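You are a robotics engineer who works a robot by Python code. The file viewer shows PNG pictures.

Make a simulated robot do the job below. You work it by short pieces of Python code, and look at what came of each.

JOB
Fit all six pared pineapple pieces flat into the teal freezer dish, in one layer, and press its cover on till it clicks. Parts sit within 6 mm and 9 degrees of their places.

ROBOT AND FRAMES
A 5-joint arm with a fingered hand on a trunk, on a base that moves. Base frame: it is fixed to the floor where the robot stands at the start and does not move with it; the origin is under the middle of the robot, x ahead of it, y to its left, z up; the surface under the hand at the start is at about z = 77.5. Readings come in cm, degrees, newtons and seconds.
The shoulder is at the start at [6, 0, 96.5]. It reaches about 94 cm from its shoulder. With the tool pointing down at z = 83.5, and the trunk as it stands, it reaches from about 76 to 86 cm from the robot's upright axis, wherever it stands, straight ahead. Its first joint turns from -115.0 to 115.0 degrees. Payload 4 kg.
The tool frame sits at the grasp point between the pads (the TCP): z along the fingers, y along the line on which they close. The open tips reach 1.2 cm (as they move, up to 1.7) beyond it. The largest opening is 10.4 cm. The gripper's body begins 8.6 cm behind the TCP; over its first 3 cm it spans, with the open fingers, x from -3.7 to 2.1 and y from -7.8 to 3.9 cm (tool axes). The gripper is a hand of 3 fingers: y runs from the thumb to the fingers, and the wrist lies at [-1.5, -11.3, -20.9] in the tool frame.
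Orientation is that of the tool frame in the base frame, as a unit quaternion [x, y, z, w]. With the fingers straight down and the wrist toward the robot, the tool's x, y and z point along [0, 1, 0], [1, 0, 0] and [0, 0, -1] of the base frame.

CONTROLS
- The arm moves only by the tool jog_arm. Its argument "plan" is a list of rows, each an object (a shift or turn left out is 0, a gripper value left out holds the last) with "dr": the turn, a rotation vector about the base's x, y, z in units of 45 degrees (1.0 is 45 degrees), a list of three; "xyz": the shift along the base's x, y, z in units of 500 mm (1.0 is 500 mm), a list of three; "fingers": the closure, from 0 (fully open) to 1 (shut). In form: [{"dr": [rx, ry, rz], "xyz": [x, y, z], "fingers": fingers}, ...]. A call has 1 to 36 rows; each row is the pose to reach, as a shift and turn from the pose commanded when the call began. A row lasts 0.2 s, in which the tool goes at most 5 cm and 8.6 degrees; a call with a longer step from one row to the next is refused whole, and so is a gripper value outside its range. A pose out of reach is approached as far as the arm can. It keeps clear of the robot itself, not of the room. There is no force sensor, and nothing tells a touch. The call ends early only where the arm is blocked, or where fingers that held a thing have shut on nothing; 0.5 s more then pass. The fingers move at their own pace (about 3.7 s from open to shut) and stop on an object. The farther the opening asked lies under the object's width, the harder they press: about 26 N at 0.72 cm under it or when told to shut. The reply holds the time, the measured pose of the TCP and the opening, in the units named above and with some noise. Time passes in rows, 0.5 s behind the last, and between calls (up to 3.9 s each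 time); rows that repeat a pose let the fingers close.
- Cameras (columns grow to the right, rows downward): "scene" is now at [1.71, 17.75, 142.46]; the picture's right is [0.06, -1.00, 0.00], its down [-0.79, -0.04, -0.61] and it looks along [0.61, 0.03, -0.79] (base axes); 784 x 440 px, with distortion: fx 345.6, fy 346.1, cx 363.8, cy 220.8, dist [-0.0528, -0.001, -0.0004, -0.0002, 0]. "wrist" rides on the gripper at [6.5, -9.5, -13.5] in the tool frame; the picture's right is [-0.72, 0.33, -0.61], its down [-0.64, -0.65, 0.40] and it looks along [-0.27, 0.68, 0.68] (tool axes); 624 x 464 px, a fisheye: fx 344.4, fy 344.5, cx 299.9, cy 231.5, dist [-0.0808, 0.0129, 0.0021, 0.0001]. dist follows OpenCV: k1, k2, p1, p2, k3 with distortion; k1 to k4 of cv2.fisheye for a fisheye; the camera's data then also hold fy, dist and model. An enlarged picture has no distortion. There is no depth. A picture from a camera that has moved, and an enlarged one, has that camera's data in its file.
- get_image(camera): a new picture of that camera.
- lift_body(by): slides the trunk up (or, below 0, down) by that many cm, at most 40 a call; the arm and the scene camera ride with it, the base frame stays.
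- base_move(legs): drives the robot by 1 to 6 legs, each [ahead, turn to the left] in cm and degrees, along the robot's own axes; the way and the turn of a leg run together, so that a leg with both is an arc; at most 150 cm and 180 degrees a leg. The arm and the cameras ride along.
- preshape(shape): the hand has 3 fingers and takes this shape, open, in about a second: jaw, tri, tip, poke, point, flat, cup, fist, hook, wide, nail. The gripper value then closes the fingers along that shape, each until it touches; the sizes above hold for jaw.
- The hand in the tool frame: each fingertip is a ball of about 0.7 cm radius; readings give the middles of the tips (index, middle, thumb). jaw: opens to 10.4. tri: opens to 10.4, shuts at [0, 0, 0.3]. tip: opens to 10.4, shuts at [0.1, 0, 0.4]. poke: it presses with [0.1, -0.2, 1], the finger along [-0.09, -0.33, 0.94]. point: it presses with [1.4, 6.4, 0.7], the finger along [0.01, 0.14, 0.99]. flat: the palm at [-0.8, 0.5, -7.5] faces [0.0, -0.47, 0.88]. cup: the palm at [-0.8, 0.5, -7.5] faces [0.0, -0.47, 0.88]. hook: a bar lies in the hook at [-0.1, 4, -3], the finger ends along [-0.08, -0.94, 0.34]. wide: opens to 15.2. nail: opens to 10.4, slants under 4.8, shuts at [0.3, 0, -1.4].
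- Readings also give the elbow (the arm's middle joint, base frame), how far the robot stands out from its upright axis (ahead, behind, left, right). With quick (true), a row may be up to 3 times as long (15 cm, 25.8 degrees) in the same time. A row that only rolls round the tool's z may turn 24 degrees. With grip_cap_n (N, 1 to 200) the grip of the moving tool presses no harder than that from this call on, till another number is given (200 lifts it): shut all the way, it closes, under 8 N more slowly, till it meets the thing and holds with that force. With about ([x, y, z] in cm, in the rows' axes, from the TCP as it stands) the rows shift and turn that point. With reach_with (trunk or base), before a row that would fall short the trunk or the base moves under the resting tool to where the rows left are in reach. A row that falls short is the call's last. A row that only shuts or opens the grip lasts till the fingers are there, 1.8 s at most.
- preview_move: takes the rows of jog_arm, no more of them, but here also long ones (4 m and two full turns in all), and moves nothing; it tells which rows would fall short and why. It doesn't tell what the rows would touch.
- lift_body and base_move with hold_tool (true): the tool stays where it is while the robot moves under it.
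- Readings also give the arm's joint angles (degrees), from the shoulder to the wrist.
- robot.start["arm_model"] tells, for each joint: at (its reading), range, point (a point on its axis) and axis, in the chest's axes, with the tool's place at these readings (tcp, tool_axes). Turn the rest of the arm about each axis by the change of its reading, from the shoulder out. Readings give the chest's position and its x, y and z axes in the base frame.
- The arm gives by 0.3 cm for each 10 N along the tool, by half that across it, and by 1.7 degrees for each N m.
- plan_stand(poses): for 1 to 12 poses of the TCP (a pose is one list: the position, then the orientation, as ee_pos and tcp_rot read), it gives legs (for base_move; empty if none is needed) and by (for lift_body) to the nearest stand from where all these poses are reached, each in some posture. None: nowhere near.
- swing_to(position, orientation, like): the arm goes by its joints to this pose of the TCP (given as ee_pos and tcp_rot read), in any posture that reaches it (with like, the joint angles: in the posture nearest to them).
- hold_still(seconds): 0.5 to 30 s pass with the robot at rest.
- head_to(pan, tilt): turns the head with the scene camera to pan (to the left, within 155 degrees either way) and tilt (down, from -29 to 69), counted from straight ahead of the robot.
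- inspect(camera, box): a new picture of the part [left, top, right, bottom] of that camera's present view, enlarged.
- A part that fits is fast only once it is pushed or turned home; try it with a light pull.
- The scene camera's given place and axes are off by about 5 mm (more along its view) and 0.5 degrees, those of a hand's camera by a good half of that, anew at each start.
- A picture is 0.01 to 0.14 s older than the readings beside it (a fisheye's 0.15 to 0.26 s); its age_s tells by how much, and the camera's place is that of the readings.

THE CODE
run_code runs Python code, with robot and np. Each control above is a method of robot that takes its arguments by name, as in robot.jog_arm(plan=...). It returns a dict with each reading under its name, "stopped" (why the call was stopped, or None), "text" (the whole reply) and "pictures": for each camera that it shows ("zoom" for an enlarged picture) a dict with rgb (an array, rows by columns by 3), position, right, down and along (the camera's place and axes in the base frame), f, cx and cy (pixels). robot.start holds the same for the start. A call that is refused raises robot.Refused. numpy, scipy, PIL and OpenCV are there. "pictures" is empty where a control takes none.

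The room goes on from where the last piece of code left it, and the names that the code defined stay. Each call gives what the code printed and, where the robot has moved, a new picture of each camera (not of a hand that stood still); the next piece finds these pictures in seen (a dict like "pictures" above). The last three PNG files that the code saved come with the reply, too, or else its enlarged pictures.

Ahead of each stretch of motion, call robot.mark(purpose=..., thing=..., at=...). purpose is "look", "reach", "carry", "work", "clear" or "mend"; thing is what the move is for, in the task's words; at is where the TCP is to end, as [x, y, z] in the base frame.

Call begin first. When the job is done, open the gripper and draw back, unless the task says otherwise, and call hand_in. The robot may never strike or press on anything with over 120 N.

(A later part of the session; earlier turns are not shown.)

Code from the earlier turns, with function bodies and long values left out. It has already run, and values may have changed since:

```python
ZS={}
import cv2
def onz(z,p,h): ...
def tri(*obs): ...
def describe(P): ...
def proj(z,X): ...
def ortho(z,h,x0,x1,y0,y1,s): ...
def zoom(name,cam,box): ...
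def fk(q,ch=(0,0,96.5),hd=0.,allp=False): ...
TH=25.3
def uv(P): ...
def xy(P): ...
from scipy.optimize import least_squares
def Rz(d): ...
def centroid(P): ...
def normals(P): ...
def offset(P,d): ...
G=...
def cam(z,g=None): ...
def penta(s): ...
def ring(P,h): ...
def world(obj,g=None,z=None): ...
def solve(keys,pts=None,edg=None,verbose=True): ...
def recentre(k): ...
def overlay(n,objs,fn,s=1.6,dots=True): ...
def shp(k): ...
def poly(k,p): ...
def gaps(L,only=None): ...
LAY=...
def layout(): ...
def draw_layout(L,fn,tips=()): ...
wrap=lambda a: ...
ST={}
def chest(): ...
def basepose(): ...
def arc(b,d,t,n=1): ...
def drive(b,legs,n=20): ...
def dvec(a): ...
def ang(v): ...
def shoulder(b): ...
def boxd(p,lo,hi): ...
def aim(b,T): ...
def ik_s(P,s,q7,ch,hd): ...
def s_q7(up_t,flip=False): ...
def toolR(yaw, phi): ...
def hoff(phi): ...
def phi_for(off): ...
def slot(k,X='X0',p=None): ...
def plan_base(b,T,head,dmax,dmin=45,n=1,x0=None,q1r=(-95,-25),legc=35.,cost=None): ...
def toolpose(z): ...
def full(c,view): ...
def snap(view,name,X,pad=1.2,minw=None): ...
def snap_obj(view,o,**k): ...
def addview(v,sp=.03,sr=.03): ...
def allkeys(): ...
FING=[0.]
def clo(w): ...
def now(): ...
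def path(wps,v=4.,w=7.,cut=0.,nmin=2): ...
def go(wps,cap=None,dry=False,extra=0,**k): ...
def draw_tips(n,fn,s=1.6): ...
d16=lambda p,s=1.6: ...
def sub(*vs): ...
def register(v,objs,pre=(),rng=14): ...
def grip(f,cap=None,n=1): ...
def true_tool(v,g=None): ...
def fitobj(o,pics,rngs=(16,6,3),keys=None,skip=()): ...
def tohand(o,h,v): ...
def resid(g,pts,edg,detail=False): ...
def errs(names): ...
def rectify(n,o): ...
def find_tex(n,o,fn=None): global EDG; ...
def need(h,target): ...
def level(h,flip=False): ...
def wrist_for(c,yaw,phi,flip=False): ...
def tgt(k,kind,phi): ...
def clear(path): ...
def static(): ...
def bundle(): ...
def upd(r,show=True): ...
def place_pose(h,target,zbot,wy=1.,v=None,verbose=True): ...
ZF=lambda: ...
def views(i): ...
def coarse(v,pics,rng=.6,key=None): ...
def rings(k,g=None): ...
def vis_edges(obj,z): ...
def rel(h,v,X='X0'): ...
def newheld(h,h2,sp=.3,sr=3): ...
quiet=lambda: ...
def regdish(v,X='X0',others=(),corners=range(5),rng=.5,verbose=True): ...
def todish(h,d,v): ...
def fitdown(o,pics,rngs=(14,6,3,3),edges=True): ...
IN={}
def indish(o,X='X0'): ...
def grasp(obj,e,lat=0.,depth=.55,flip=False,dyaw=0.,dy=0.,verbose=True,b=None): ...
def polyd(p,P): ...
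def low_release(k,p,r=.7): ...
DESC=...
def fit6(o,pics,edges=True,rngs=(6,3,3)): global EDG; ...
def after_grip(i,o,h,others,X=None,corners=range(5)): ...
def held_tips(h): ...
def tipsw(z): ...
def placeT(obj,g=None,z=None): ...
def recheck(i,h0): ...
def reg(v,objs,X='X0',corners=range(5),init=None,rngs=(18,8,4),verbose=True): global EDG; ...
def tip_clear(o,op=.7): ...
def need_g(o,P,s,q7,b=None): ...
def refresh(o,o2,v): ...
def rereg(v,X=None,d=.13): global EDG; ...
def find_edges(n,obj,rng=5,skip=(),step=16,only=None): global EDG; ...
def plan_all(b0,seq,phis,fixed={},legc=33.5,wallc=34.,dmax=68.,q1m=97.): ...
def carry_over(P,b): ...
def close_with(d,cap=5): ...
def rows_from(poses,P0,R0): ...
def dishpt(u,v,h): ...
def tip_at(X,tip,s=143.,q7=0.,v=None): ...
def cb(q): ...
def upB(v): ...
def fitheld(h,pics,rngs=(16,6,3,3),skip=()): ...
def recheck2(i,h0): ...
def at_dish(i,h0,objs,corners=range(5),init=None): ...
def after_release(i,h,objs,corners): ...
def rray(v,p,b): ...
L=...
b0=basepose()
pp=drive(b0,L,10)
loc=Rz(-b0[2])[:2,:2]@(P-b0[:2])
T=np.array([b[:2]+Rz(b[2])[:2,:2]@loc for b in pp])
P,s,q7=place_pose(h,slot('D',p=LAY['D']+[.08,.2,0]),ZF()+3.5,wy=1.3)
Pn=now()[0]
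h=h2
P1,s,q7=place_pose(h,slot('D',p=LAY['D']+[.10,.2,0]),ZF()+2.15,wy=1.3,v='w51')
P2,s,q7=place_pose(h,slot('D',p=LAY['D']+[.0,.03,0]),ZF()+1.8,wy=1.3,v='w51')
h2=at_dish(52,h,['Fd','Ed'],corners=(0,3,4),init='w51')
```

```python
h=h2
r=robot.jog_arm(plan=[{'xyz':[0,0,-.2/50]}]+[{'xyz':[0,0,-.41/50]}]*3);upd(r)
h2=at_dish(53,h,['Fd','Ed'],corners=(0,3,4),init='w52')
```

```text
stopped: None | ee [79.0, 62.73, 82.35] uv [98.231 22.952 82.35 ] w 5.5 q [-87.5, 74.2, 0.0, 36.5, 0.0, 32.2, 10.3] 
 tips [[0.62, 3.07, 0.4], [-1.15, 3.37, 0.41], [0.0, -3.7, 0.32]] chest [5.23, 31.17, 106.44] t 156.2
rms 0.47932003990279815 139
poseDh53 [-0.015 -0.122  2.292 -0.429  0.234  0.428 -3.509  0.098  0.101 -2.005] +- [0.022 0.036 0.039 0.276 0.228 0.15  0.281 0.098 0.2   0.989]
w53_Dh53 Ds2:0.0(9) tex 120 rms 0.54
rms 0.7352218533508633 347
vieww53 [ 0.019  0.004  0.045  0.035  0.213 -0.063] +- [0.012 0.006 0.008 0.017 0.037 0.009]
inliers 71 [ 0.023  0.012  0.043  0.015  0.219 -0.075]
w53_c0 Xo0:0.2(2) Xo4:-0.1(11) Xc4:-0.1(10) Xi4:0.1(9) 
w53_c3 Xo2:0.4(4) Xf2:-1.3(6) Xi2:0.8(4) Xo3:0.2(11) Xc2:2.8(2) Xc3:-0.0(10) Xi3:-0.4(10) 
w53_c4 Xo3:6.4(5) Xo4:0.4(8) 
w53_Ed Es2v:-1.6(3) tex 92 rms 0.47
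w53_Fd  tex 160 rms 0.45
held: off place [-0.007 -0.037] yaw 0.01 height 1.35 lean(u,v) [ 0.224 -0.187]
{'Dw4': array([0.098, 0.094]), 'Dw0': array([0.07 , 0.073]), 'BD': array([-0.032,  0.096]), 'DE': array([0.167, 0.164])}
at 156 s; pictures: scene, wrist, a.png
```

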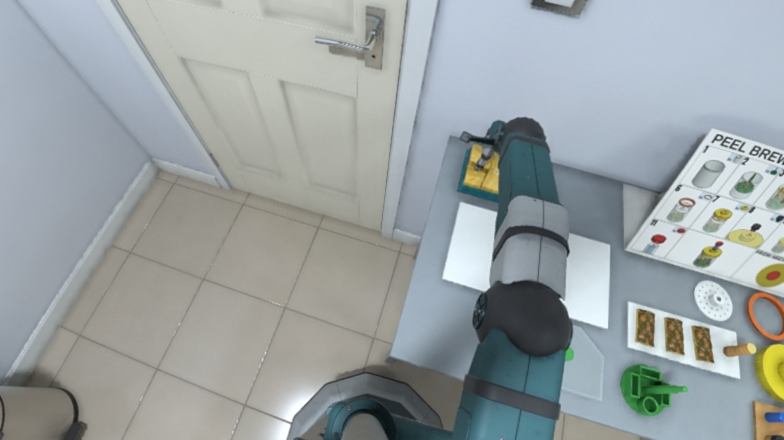

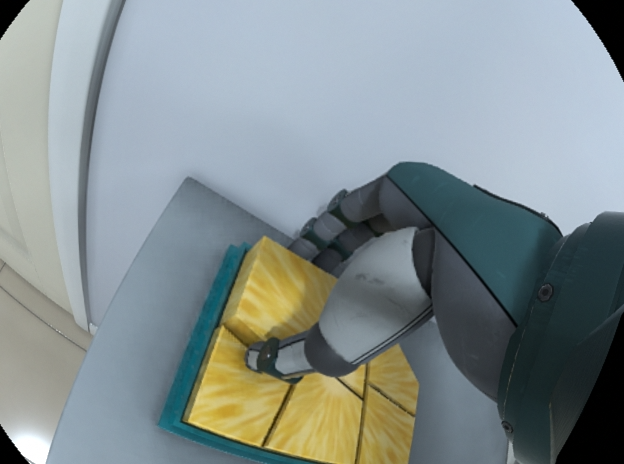

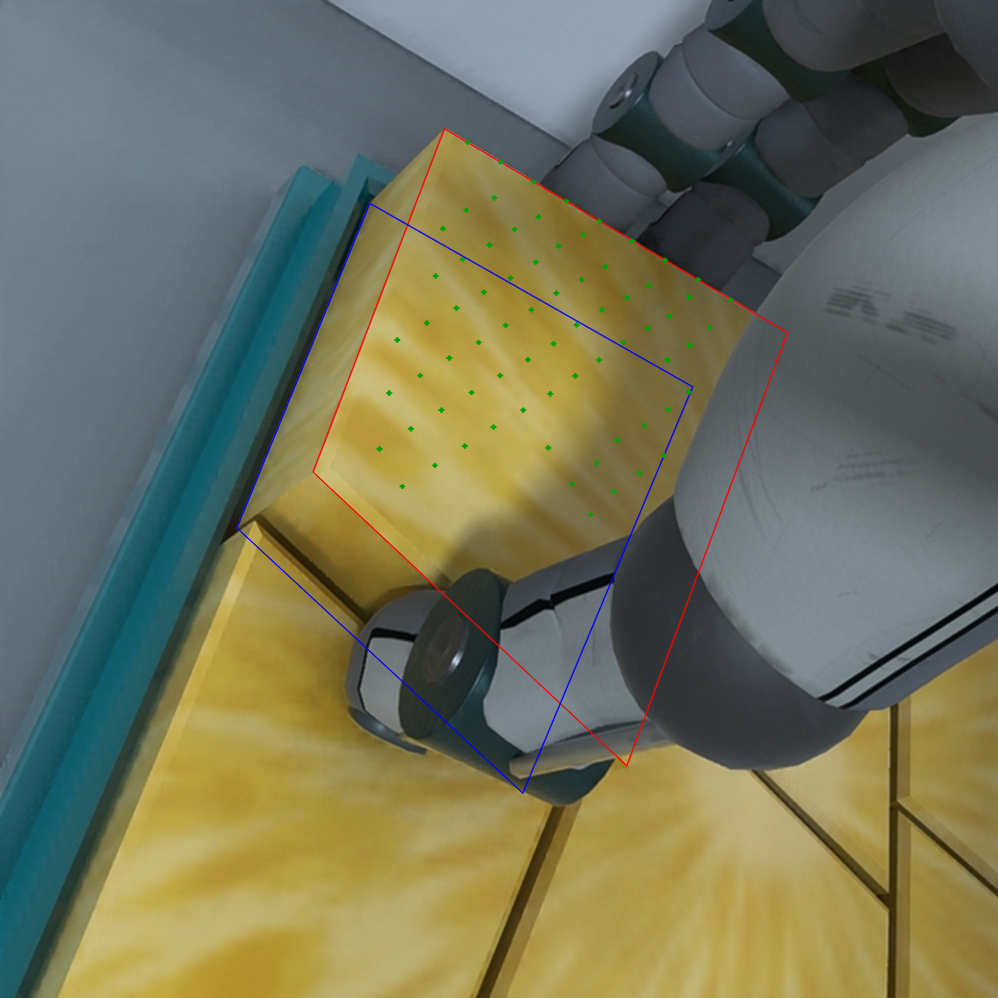

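```python
h=h2
robot.mark(purpose='clear',thing=DESC['D'],at=now()[0].round(1).tolist())
grip(clo(7.0),n=3)
after_release(54,h,['Fd','Ed'],(0,3,4))
```

```text
stopped: None | ee [78.99, 62.72, 82.31] uv [98.217 22.947 82.31 ] w 7.02 q [-87.5, 74.2, 0.0, 36.6, 0.0, 32.1, 10.3] 
 tips [[0.59, 4.2, 0.48], [-1.12, 4.15, 0.4], [0.02, -4.15, 0.26]] chest [5.24, 31.27, 106.41] t 158.3
rms 0.9085700671726732 345
vieww54 [-0.036  0.     0.046  0.065  0.058 -0.068] +- [0.011 0.006 0.008 0.02  0.036 0.009]
inliers 71 [ 0.003  0.044  0.024 -0.096  0.164 -0.087]
w54_c0 Xo0:0.7(2) Xi0:-7.6(2) Xo4:-0.1(11) Xc4:-0.1(10) Xi4:0.0(9) 
w54_c3 Xo2:2.7(3) Xf2:2.1(3) Xi2:-0.7(5) Xo3:0.3(8) Xc2:-2.9(6) Xc3:-0.2(11) Xi3:-0.5(10) 
w54_c4 Xo3:6.5(6) Xo4:0.5(8) 
w54_Ed Eb2:-2.6(2) Eb0v:-2.3(2) tex 83 rms 0.53
w54_Fd  tex 158 rms 0.46
rms 0.6213236076434684 132
poseDd [ 78.642  62.961 171.458] +- [0.002 0.003 0.081]
w54_Dd  tex 132 rms 0.69
rms 0.5797839904150682 141
poseDs [ 78.657  62.945  78.642   0.314  -0.031 171.336] +- [0.043 0.01  0.047 0.204 0.281 0.111]
w54_Dd  tex 267 rms 0.68
bottom over floor [0.088 0.063 0.044 0.069]
Ds off place [-0.045 -0.032] yaw 0.36 {'Dw4': array([0.108, 0.07 ]), 'Dw0': array([0.123, 0.09 ]), 'BD': array([-0.012,  0.073]), 'DE': array([0.119, 0.146])}
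Dd off place [-0.051 -0.012] yaw 0.48 {'Dw4': array([0.092, 0.044]), 'Dw0': array([0.134, 0.088]), 'BD': array([0.015, 0.086]), 'DE': array([0.103, 0.141])}
at 158 s; pictures: scene, wrist, a.png
```

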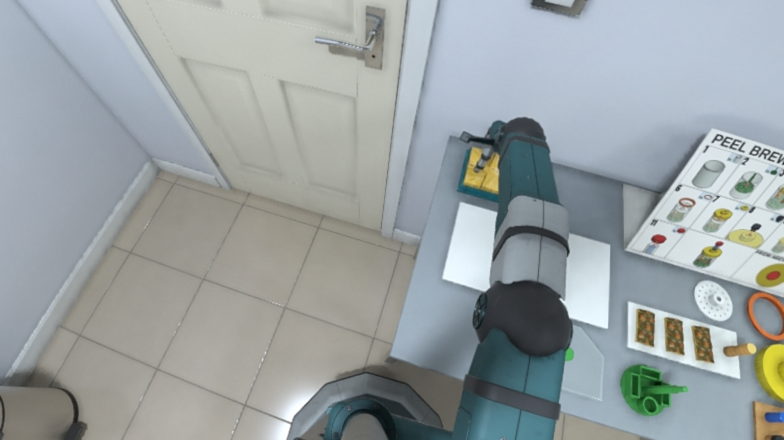

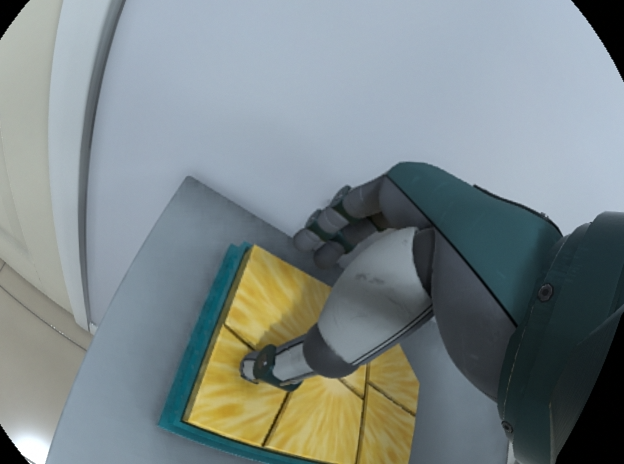

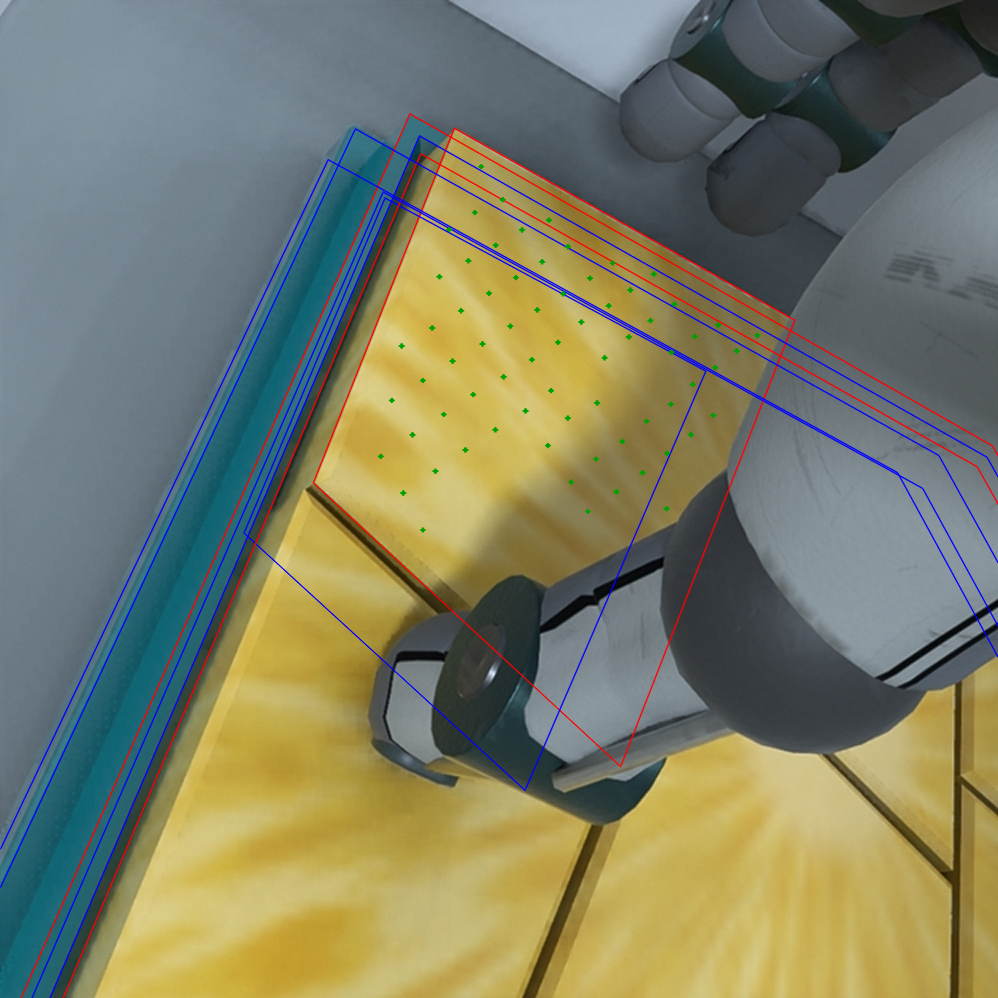

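```python
print({k:G[k] for k in G if 'L' in k and not k.startswith('view')}); print({k:G[k] for k in G if 'X' in k and not k.startswith('view')})
print([k for k in G if not k.startswith(('view','pose','tex'))])
from PIL import Image
print([ (k,ZS[k]['rgb'].shape) for k in ZS if 'L0' in k or '_l' in k or 'knob' in k])
Image.fromarray(ZS['w38_L0']['rgb']).save('a.png')
```

```text
{'shapeL': array([12.644, 16.44 ,  4.47 ,  4.955,  3.16 , -0.074,  0.064,  1.3  ,  1.806]), 'poseL0': array([52.43 , 24.328, 25.439])}
{'shapeX': array([11.046, 15.046,  4.011,  4.516,  0.404,  2.63 ,  1.135,  0.365,  1.102,  0.152]), 'poseX0': array([78.597, 57.382, 25.504])}
['scene', 'wrist', 'zt', 'zb', 'H', 'ch', 'shapeA', 'shapeB', 'shapeC', 'shapeD', 'shapeE', 'shapeF', 'shapeX', 'shapeL', 'zd']
[('s_lid', (443, 784, 3)), ('w_lid', (624, 624, 3)), ('s2_L0', (443, 784, 3)), ('s7_leg', (443, 784, 3)), ('s8_L0', (443, 784, 3)), ('w8_L0', (624, 624, 3)), ('w38_L0', (624, 624, 3)), ('w38_l0', (624, 624, 3)), ('w38_l1', (624, 624, 3)), ('w38_l2', (624, 624, 3)), ('w38_l3', (624, 624, 3)), ('w38_l4', (624, 624, 3)), ('w38_knob', (624, 624, 3))]
at 158 s; pictures: a.png
```

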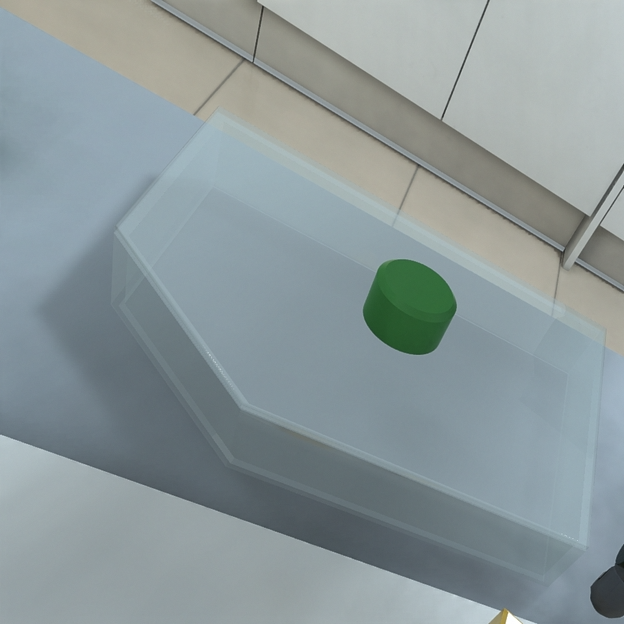

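```python
def enh(im,s=1.,sig=25,gain=5):
    g=cv2.GaussianBlur(im.astype(np.float32),(0,0),1.0);b=cv2.GaussianBlur(g,(0,0),sig)
    o=np.clip(128+(g-b)*gain+(b-128)*.5,0,255).astype(np.uint8)
    return cv2.resize(o,None,fx=s,fy=s,interpolation=cv2.INTER_CUBIC) if s!=1 else o
ims=[enh(ZS[k]['rgb'],sig=60) for k in ['w38_l0','w38_l1','w38_l2','w38_l3','w38_l4']]+[ZS['w38_knob']['rgb']]
Image.fromarray(np.vstack([np.hstack(ims[:3]),np.hstack(ims[3:])])).save('a.png')
```

```text
at 158 s; pictures: a.png
```

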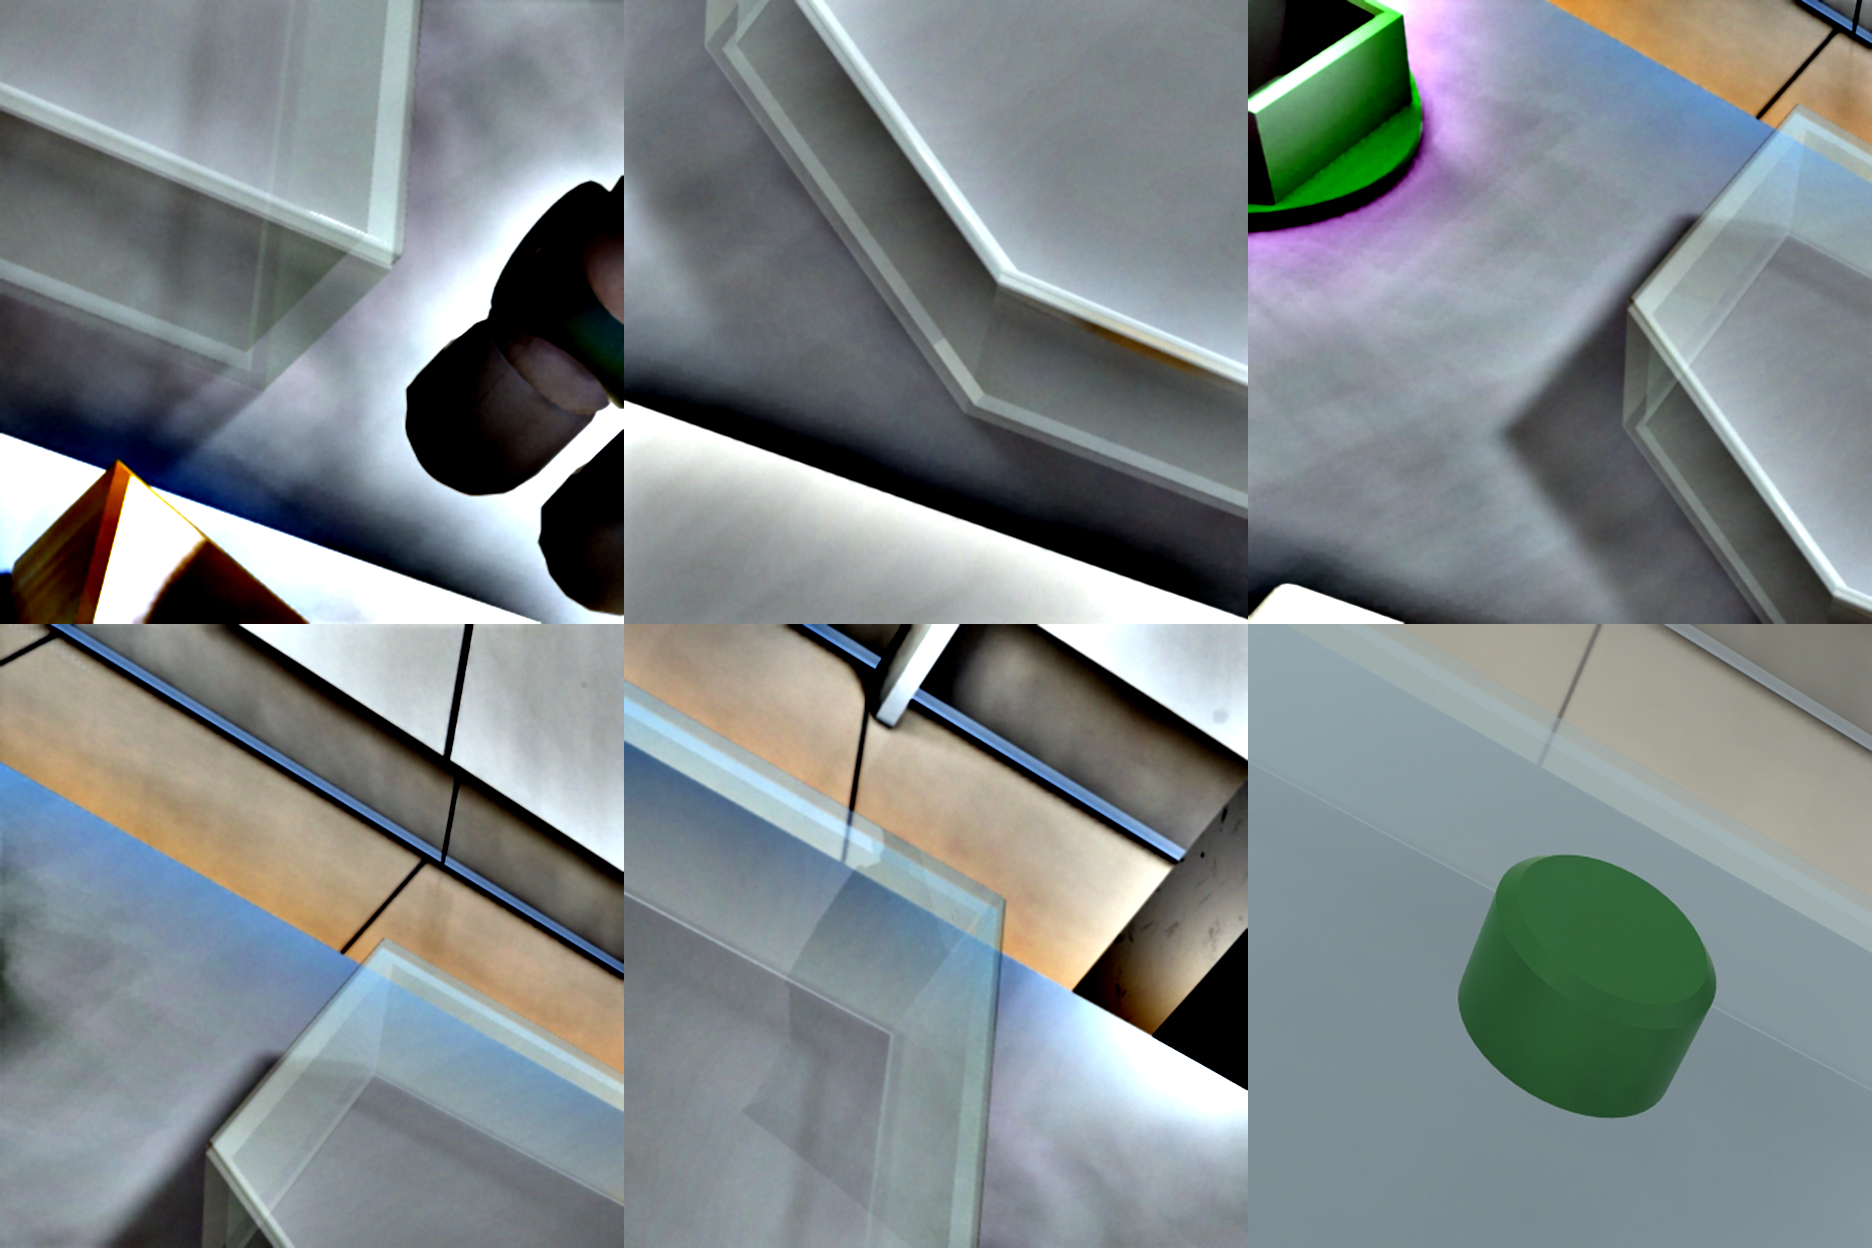

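```python
print(robot.start['arm_model']); print(ST['text'] if 'text' in ST else ST.keys())
b=basepose();sh=shoulder(b)
for rad in (42,40,38,36,34):
    P=np.array([*xy(sh+[rad,0]),81.6])
    print(rad);go([(now()[0]+[0,0,5],143,5,.3),(P+[0,0,6],143,0,.4),(P,143,0,.4)],dry=True)
```

```text
{'at': [-34.29, 20.8, 0.0, 81.65, 0.0, 40.55, -0.07], 'range': [[-112.0, 112.0], [-18.0, 155.0], [0.0, 0.0], [2.0, 147.0], [0.0, 0.0], [-115.0, 115.0], [-172.0, 172.0]], 'point': [[6.0, -0.01, -9.99], [6.0, -0.02, 0.01], [8.98, 2.02, 9.52], [18.84, 8.74, 30.41], [28.66, 15.43, 31.61], [48.12, 28.7, 26.41], [51.6, 31.07, 20.82]], 'axis': [[0.0, 0.0002, -1.0], [-0.5634, 0.8262, 0.0001], [0.0, 0.0, 0.0], [-0.5634, 0.8262, 0.0001], [0.0, 0.0, 0.0], [-0.5634, 0.8262, 0.0001], [0.4973, 0.3392, -0.7986]], 'slides': [False, False, False, False, False, False, False], 'tcp': [56.64, 36.34, 5.49], 'tool_axes': [[-0.5642, 0.8257, -0.0006], [0.8257, 0.5642, 0.0001], [0.0004, -0.0004, -1.0]]}
dict_keys(['stopped', 'clock', 'ee_pos', 'tcp_rot', 'width', 'shape', 'fingertips', 'joint angles', 'elbow', "joints allow a turn about the tool's z of", 'trunk travel left (down, up)', 'robot x, y, heading', 'stands out', 'chest position', 'chest axes', 'head pan, tilt'])
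42
14 rows; q end [-84.8  24.7   0.  139.8   0.  -21.5   0. ] q6 max 37 every row is in reach
NOT MOVED
40
15 rows; q end [-84.7  23.2   0.  143.4   0.  -23.6   0. ] q6 max 36 every row is in reach
NOT MOVED
38
IK short 0.25986357633964446
IK short 0.1717617563660094
15 rows; q end [-84.5  21.7   0.  147.    0.  -25.7   0. ] q6 max 37 every row is in reach
NOT MOVED
36
IK short 2.2637578794818105
IK short 2.1584569815186416
IK short 1.9660699522167717
16 rows; q end [-84.5  22.4   0.  147.    0.  -26.4   0. ] q6 max 37 every row is in reach
NOT MOVED
34
IK short 1.5145850426762344
IK short 4.257435177389386
IK short 4.154131589237085
IK short 3.939371226286007
16 rows; q end [-84.5  23.2   0.  147.    0.  -27.2   0. ] q6 max 37 every row is in reach
NOT MOVED
at 158 s; pictures: scene, wrist
```

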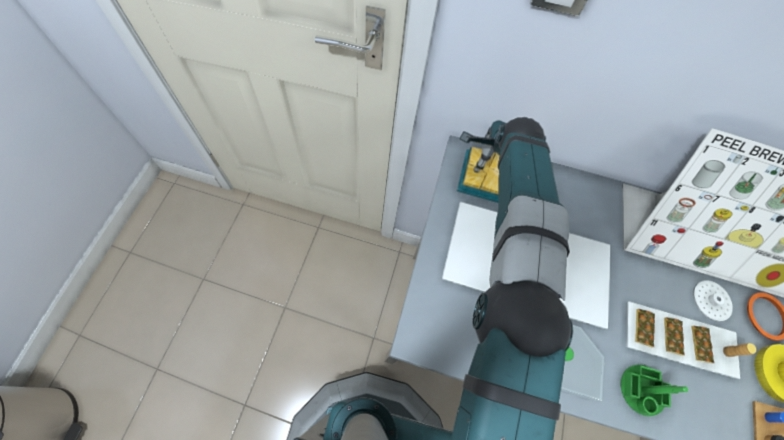

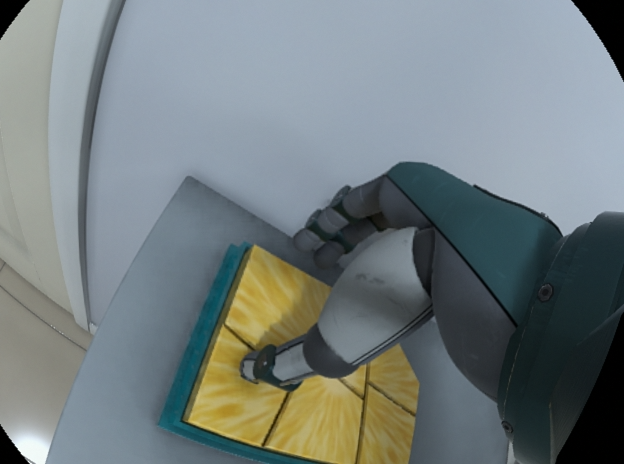

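```python
LAY['L']=np.zeros(3);DESC['L']='the cover of the freezer dish'
KN=uv(world('L0')['knob'][0][:2]);DC=uv(G['poseX0'][:2]);print(KN,DC)
b0=basepose()
def evL(x,show=False):
    p1=drive(b0,x[None,:2],10);p2=drive(p1[-1],x[None,2:4],10)
    a1,d1,q1=aim(p1[-1],KN);a2,d2,q2=aim(p2[-1],DC);c=clear(np.r_[p1[1:],p2])
    if show: print(x.round(1),p1[-1].round(1),p2[-1].round(1),'head',a1,a2,'rad',d1,d2,'q1',q1,q2,[a.min() for a in c])
    return np.r_[8*(a1-a2),8*np.minimum(0,[d1-40.4,78.6-d2,(q1+95)/3,(q2+95)/3]),8*np.minimum(0,c[0]-33.7),(x[::2]**2+(.45*x[1::2])**2+1)**.25,(a1+2)*.1]
r=least_squares(evL,[19,-6,-20,0]);evL(r.x,True);LL=r.x.reshape(2,2);bL=drive(b0,LL[:1])[-1]
Pw=carry_over(np.array([*xy(KN+[.5,0]),87.5]),bL);print(uv(Pw[:2]))
Pn=now()[0]
go([(Pn+[0,0,4.],143,9,FING[0]),(Pw,143,0,clo(5.4))],v=3.5,cut=1.,extra=0,dry=True)
```

```text
[57.724 -0.348] [95.581 18.289]
[ 17.   -7.6 -21.7   7. ] [ 17.9   9.  -94.4] [ 18.3  30.7 -87.4] head -4.783310849341771 -4.772609504939154 rad 40.39531279835085 77.31753388233192 q1 -89.58249962149695 -82.60720499938847 [np.float64(33.69740393323016), np.float64(28.057632638589556), np.float64(88.15763263858955)]
[59.278 22.06 ]
14 rows; q end [-87.5  12.3   0.  142.2   0.  -11.4   0. ] q6 max 33 every row is in reach
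NOT MOVED
at 158 s; pictures: scene, wrist
```

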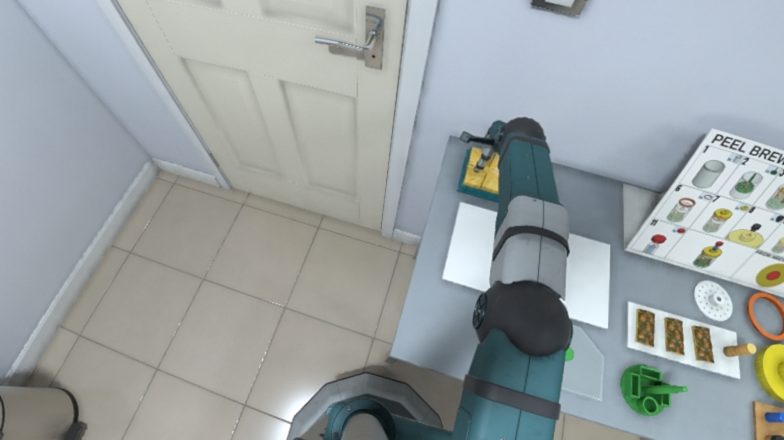

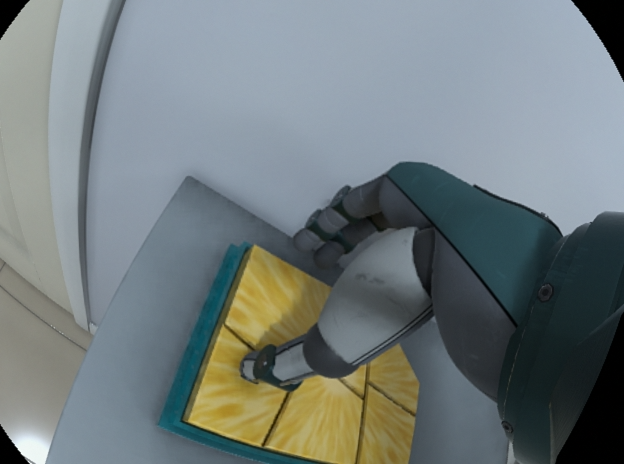

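```python
robot.mark(purpose='reach',thing=DESC['L'],at=[*xy(KN).round(1).tolist(),81.8])
go([(Pn+[0,0,4.],143,9,FING[0]),(Pw,143,0,clo(5.4))],v=3.,cut=1.,extra=1)
views(55)
n=snap_obj('s55','X0',pad=1.2);Image.fromarray(ZS[n]['rgb']).save('a.png')
n=snap_obj('w55','X0',pad=1.2);Image.fromarray(ZS[n]['rgb']).save('b.png')
n=snap_obj('s55','L0',pad=1.2);overlay(n,['L0'],'c.png')
```

```text
17 rows; q end [-87.5  12.3   0.  142.2   0.  -11.4   0. ] q6 max 33 every row is in reach
stopped: None | ee [44.14, 45.39, 87.43] uv [59.304 22.173 87.43 ] w 5.43 q [-87.8, 12.3, 0.0, 142.1, 0.0, -11.6, 0.2] 
 tips [[0.56, 3.42, 0.4], [-1.09, 3.45, 0.34], [-0.03, -3.46, 0.32]] chest [5.24, 31.27, 106.41] t 162.2
 aimed [44.165 45.277 87.5  ] model now [44.168 45.509 87.541]
at 162 s; pictures: scene, wrist, a.png, b.png, c.png
```

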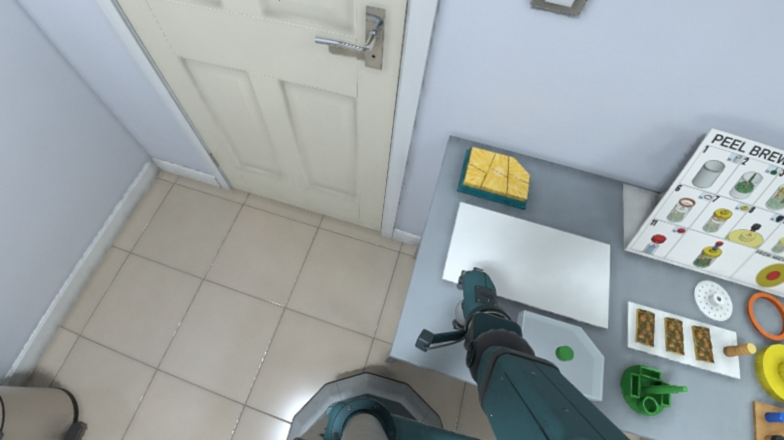

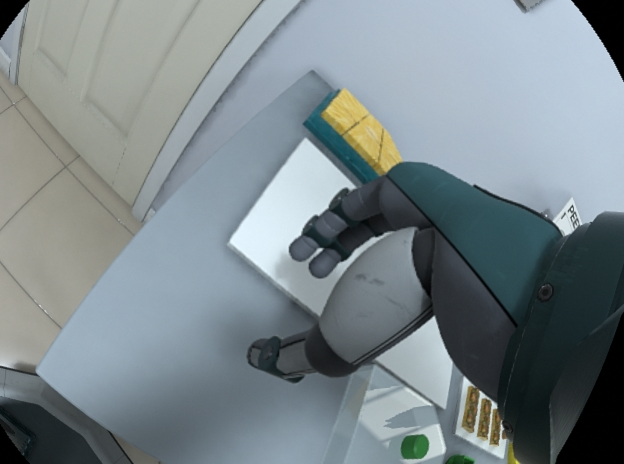

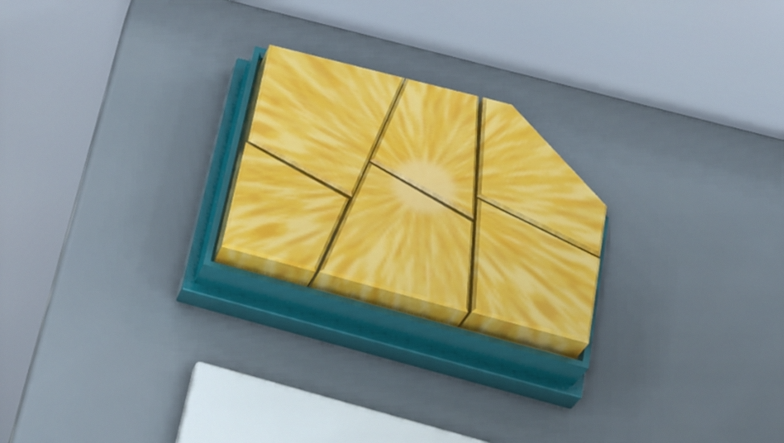

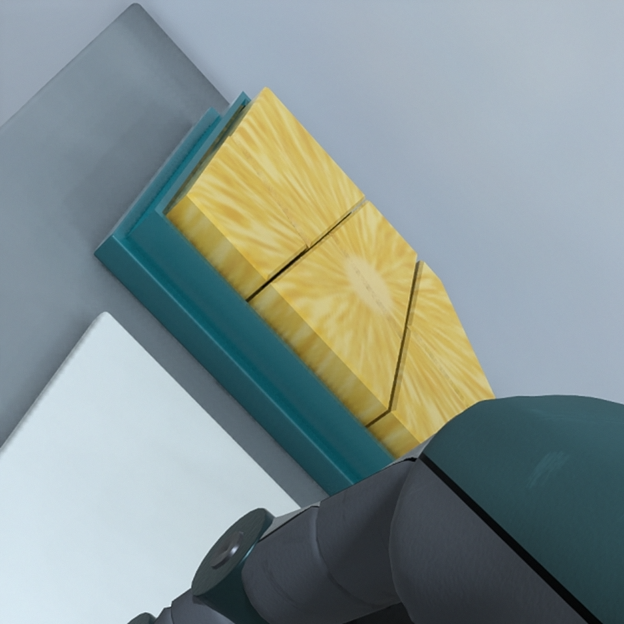

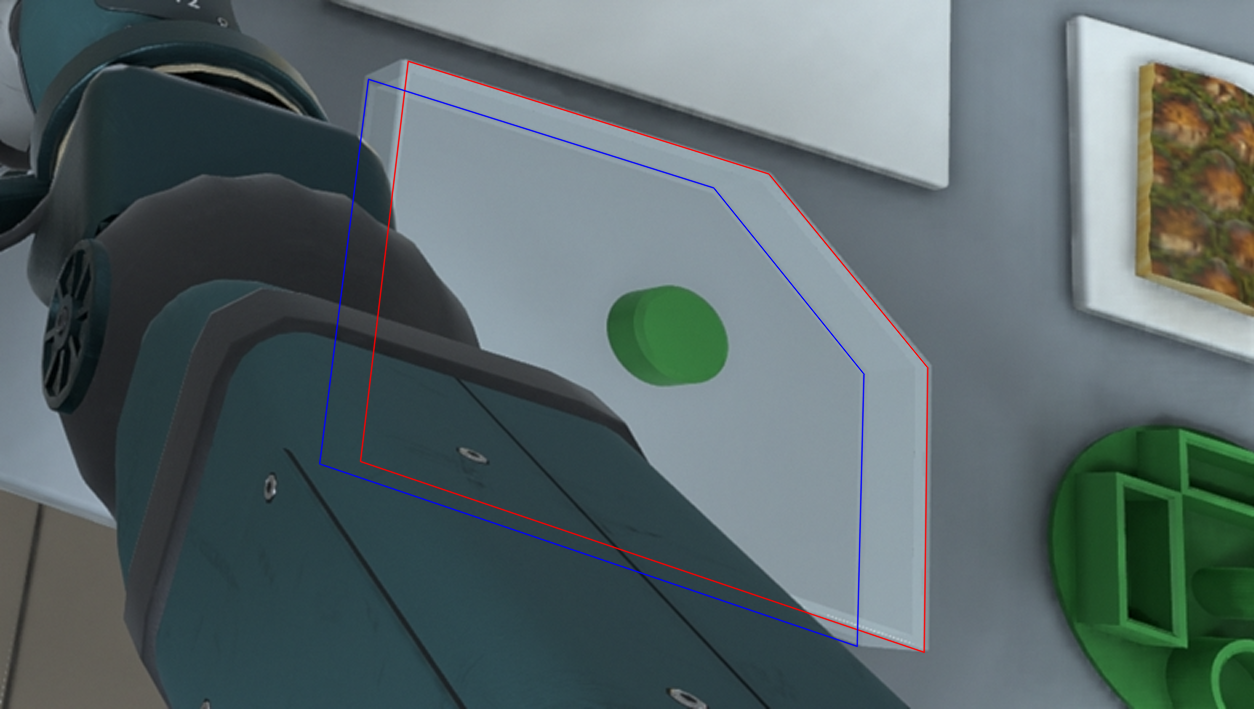

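```python
r=robot.base_move(legs=LL[:1].round(2).tolist());upd(r);print(basepose(),aim(basepose(),KN))
Pn,R,_,_=now()
hd=aim(basepose(),KN)[0]
# knob centre should be at tool (-0.255, 0.0)
Rg=Rz(hd+TH)@np.array([[0,1,0],[1,0,0],[0,0,-1.]]).T
Pg=np.array([*xy(KN),81.85])-Rg@[-.255,0,0];print(uv(Pg[:2]))
go([(Pg+[0,0,2.2],143,0,FING[0])],v=1.2,extra=3)
views(56);n=snap_obj('w56','L0',pad=1.1);overlay(n,['L0'],'a.png')
```

```text
stopped: None | ee [52.91, 24.58, 87.43] uv [58.339 -0.389 87.43 ] w 5.43 q [-87.7, 12.3, 0.0, 142.2, 0.0, -11.6, 0.2] 
 tips [[0.56, 3.42, 0.4], [-1.09, 3.45, 0.34], [-0.03, -3.46, 0.32]] chest [12.42, 15.62, 106.47] t 163.9
[ 17.904   8.814 -94.309] (np.float64(-4.513834023925233), np.float64(40.39609189201926), np.float64(-89.79555192939937))
[57.744 -0.094]
8 rows; q end [-88.   18.6   0.  143.1   0.  -18.7   0. ] q6 max -12 every row is in reach
stopped: None | ee [52.13, 24.53, 83.96] uv [57.613 -0.101 83.96 ] w 5.43 q [-88.1, 18.6, 0.0, 143.2, 0.0, -18.9, 0.1] 
 tips [[0.56, 3.42, 0.4], [-1.09, 3.45, 0.34], [-0.03, -3.46, 0.32]] chest [12.38, 15.6, 106.38] t 165.5
 aimed [52.246 24.592 84.05 ] model now [52.181 24.592 83.945]
at 166 s; pictures: scene, wrist, a.png
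```

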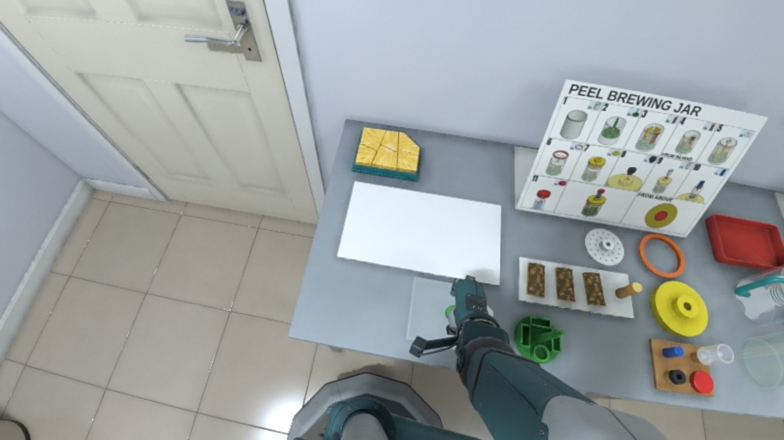

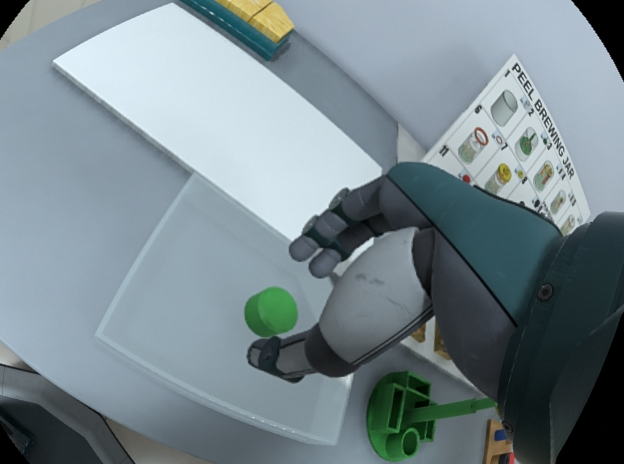

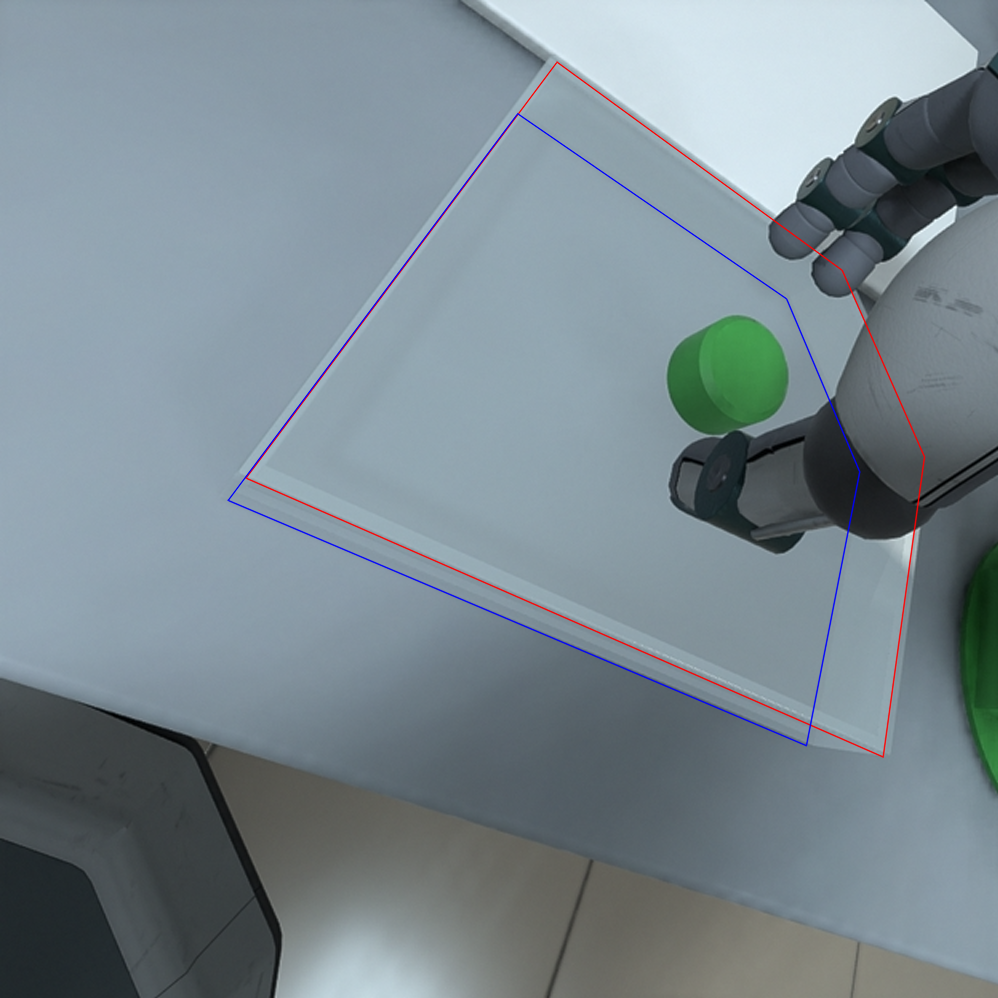

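```python
def lidsnaps(v,o):
    W=world(o,None,ZS[v]);T,B=W['top'],W['bot'];N=[]
    for nm,X in [('l0',[T[0],B[0]]),('l4',[T[4],B[4]]),('l3',[T[3],B[3]]),('m4',[(T[0]+T[4])/2,(B[0]+B[4])/2]),('m3',[(T[3]*.4+T[4]*.6),(B[3]*.4+B[4]*.6)]),('knob',[W['knob'][0],W['knob'][0]-[0,0,1.8]]),('m0',[(T[0]*.6+T[1]*.4),(B[0]*.6+B[1]*.4)])]:
        N.append(snap(v,nm,np.array(X),minw=48))
    return N
def sheet(N,fn='a.png',gain=5,f=None):
    ims=[(f(k) if f else enh(ZS[k]['rgb'],sig=60,gain=gain if 'knob' not in k else 1.5)) for k in N[:6]]
    ims=[cv2.copyMakeBorder(i,0,624-i.shape[0],0,624-i.shape[1],0) for i in ims]
    Image.fromarray(np.vstack([np.hstack(ims[:3]),np.hstack(ims[3:])])).save(fn)
N56=lidsnaps('w56','L0');print([(k,ZS[k]['rgb'].shape,ZS[k]['f']) for k in N56]);sheet(N56)
```

```text
[('w56_l0', (624, 624, 3), 1823.4), ('w56_l4', (624, 624, 3), 1039.2), ('w56_l3', (624, 624, 3), 1763.5), ('w56_m4', (624, 624, 3), 1612.8), ('w56_m3', (624, 624, 3), 1321.4), ('w56_knob', (624, 624, 3), 1998.1), ('w56_m0', (624, 624, 3), 2103.5)]
at 166 s; pictures: a.png
```

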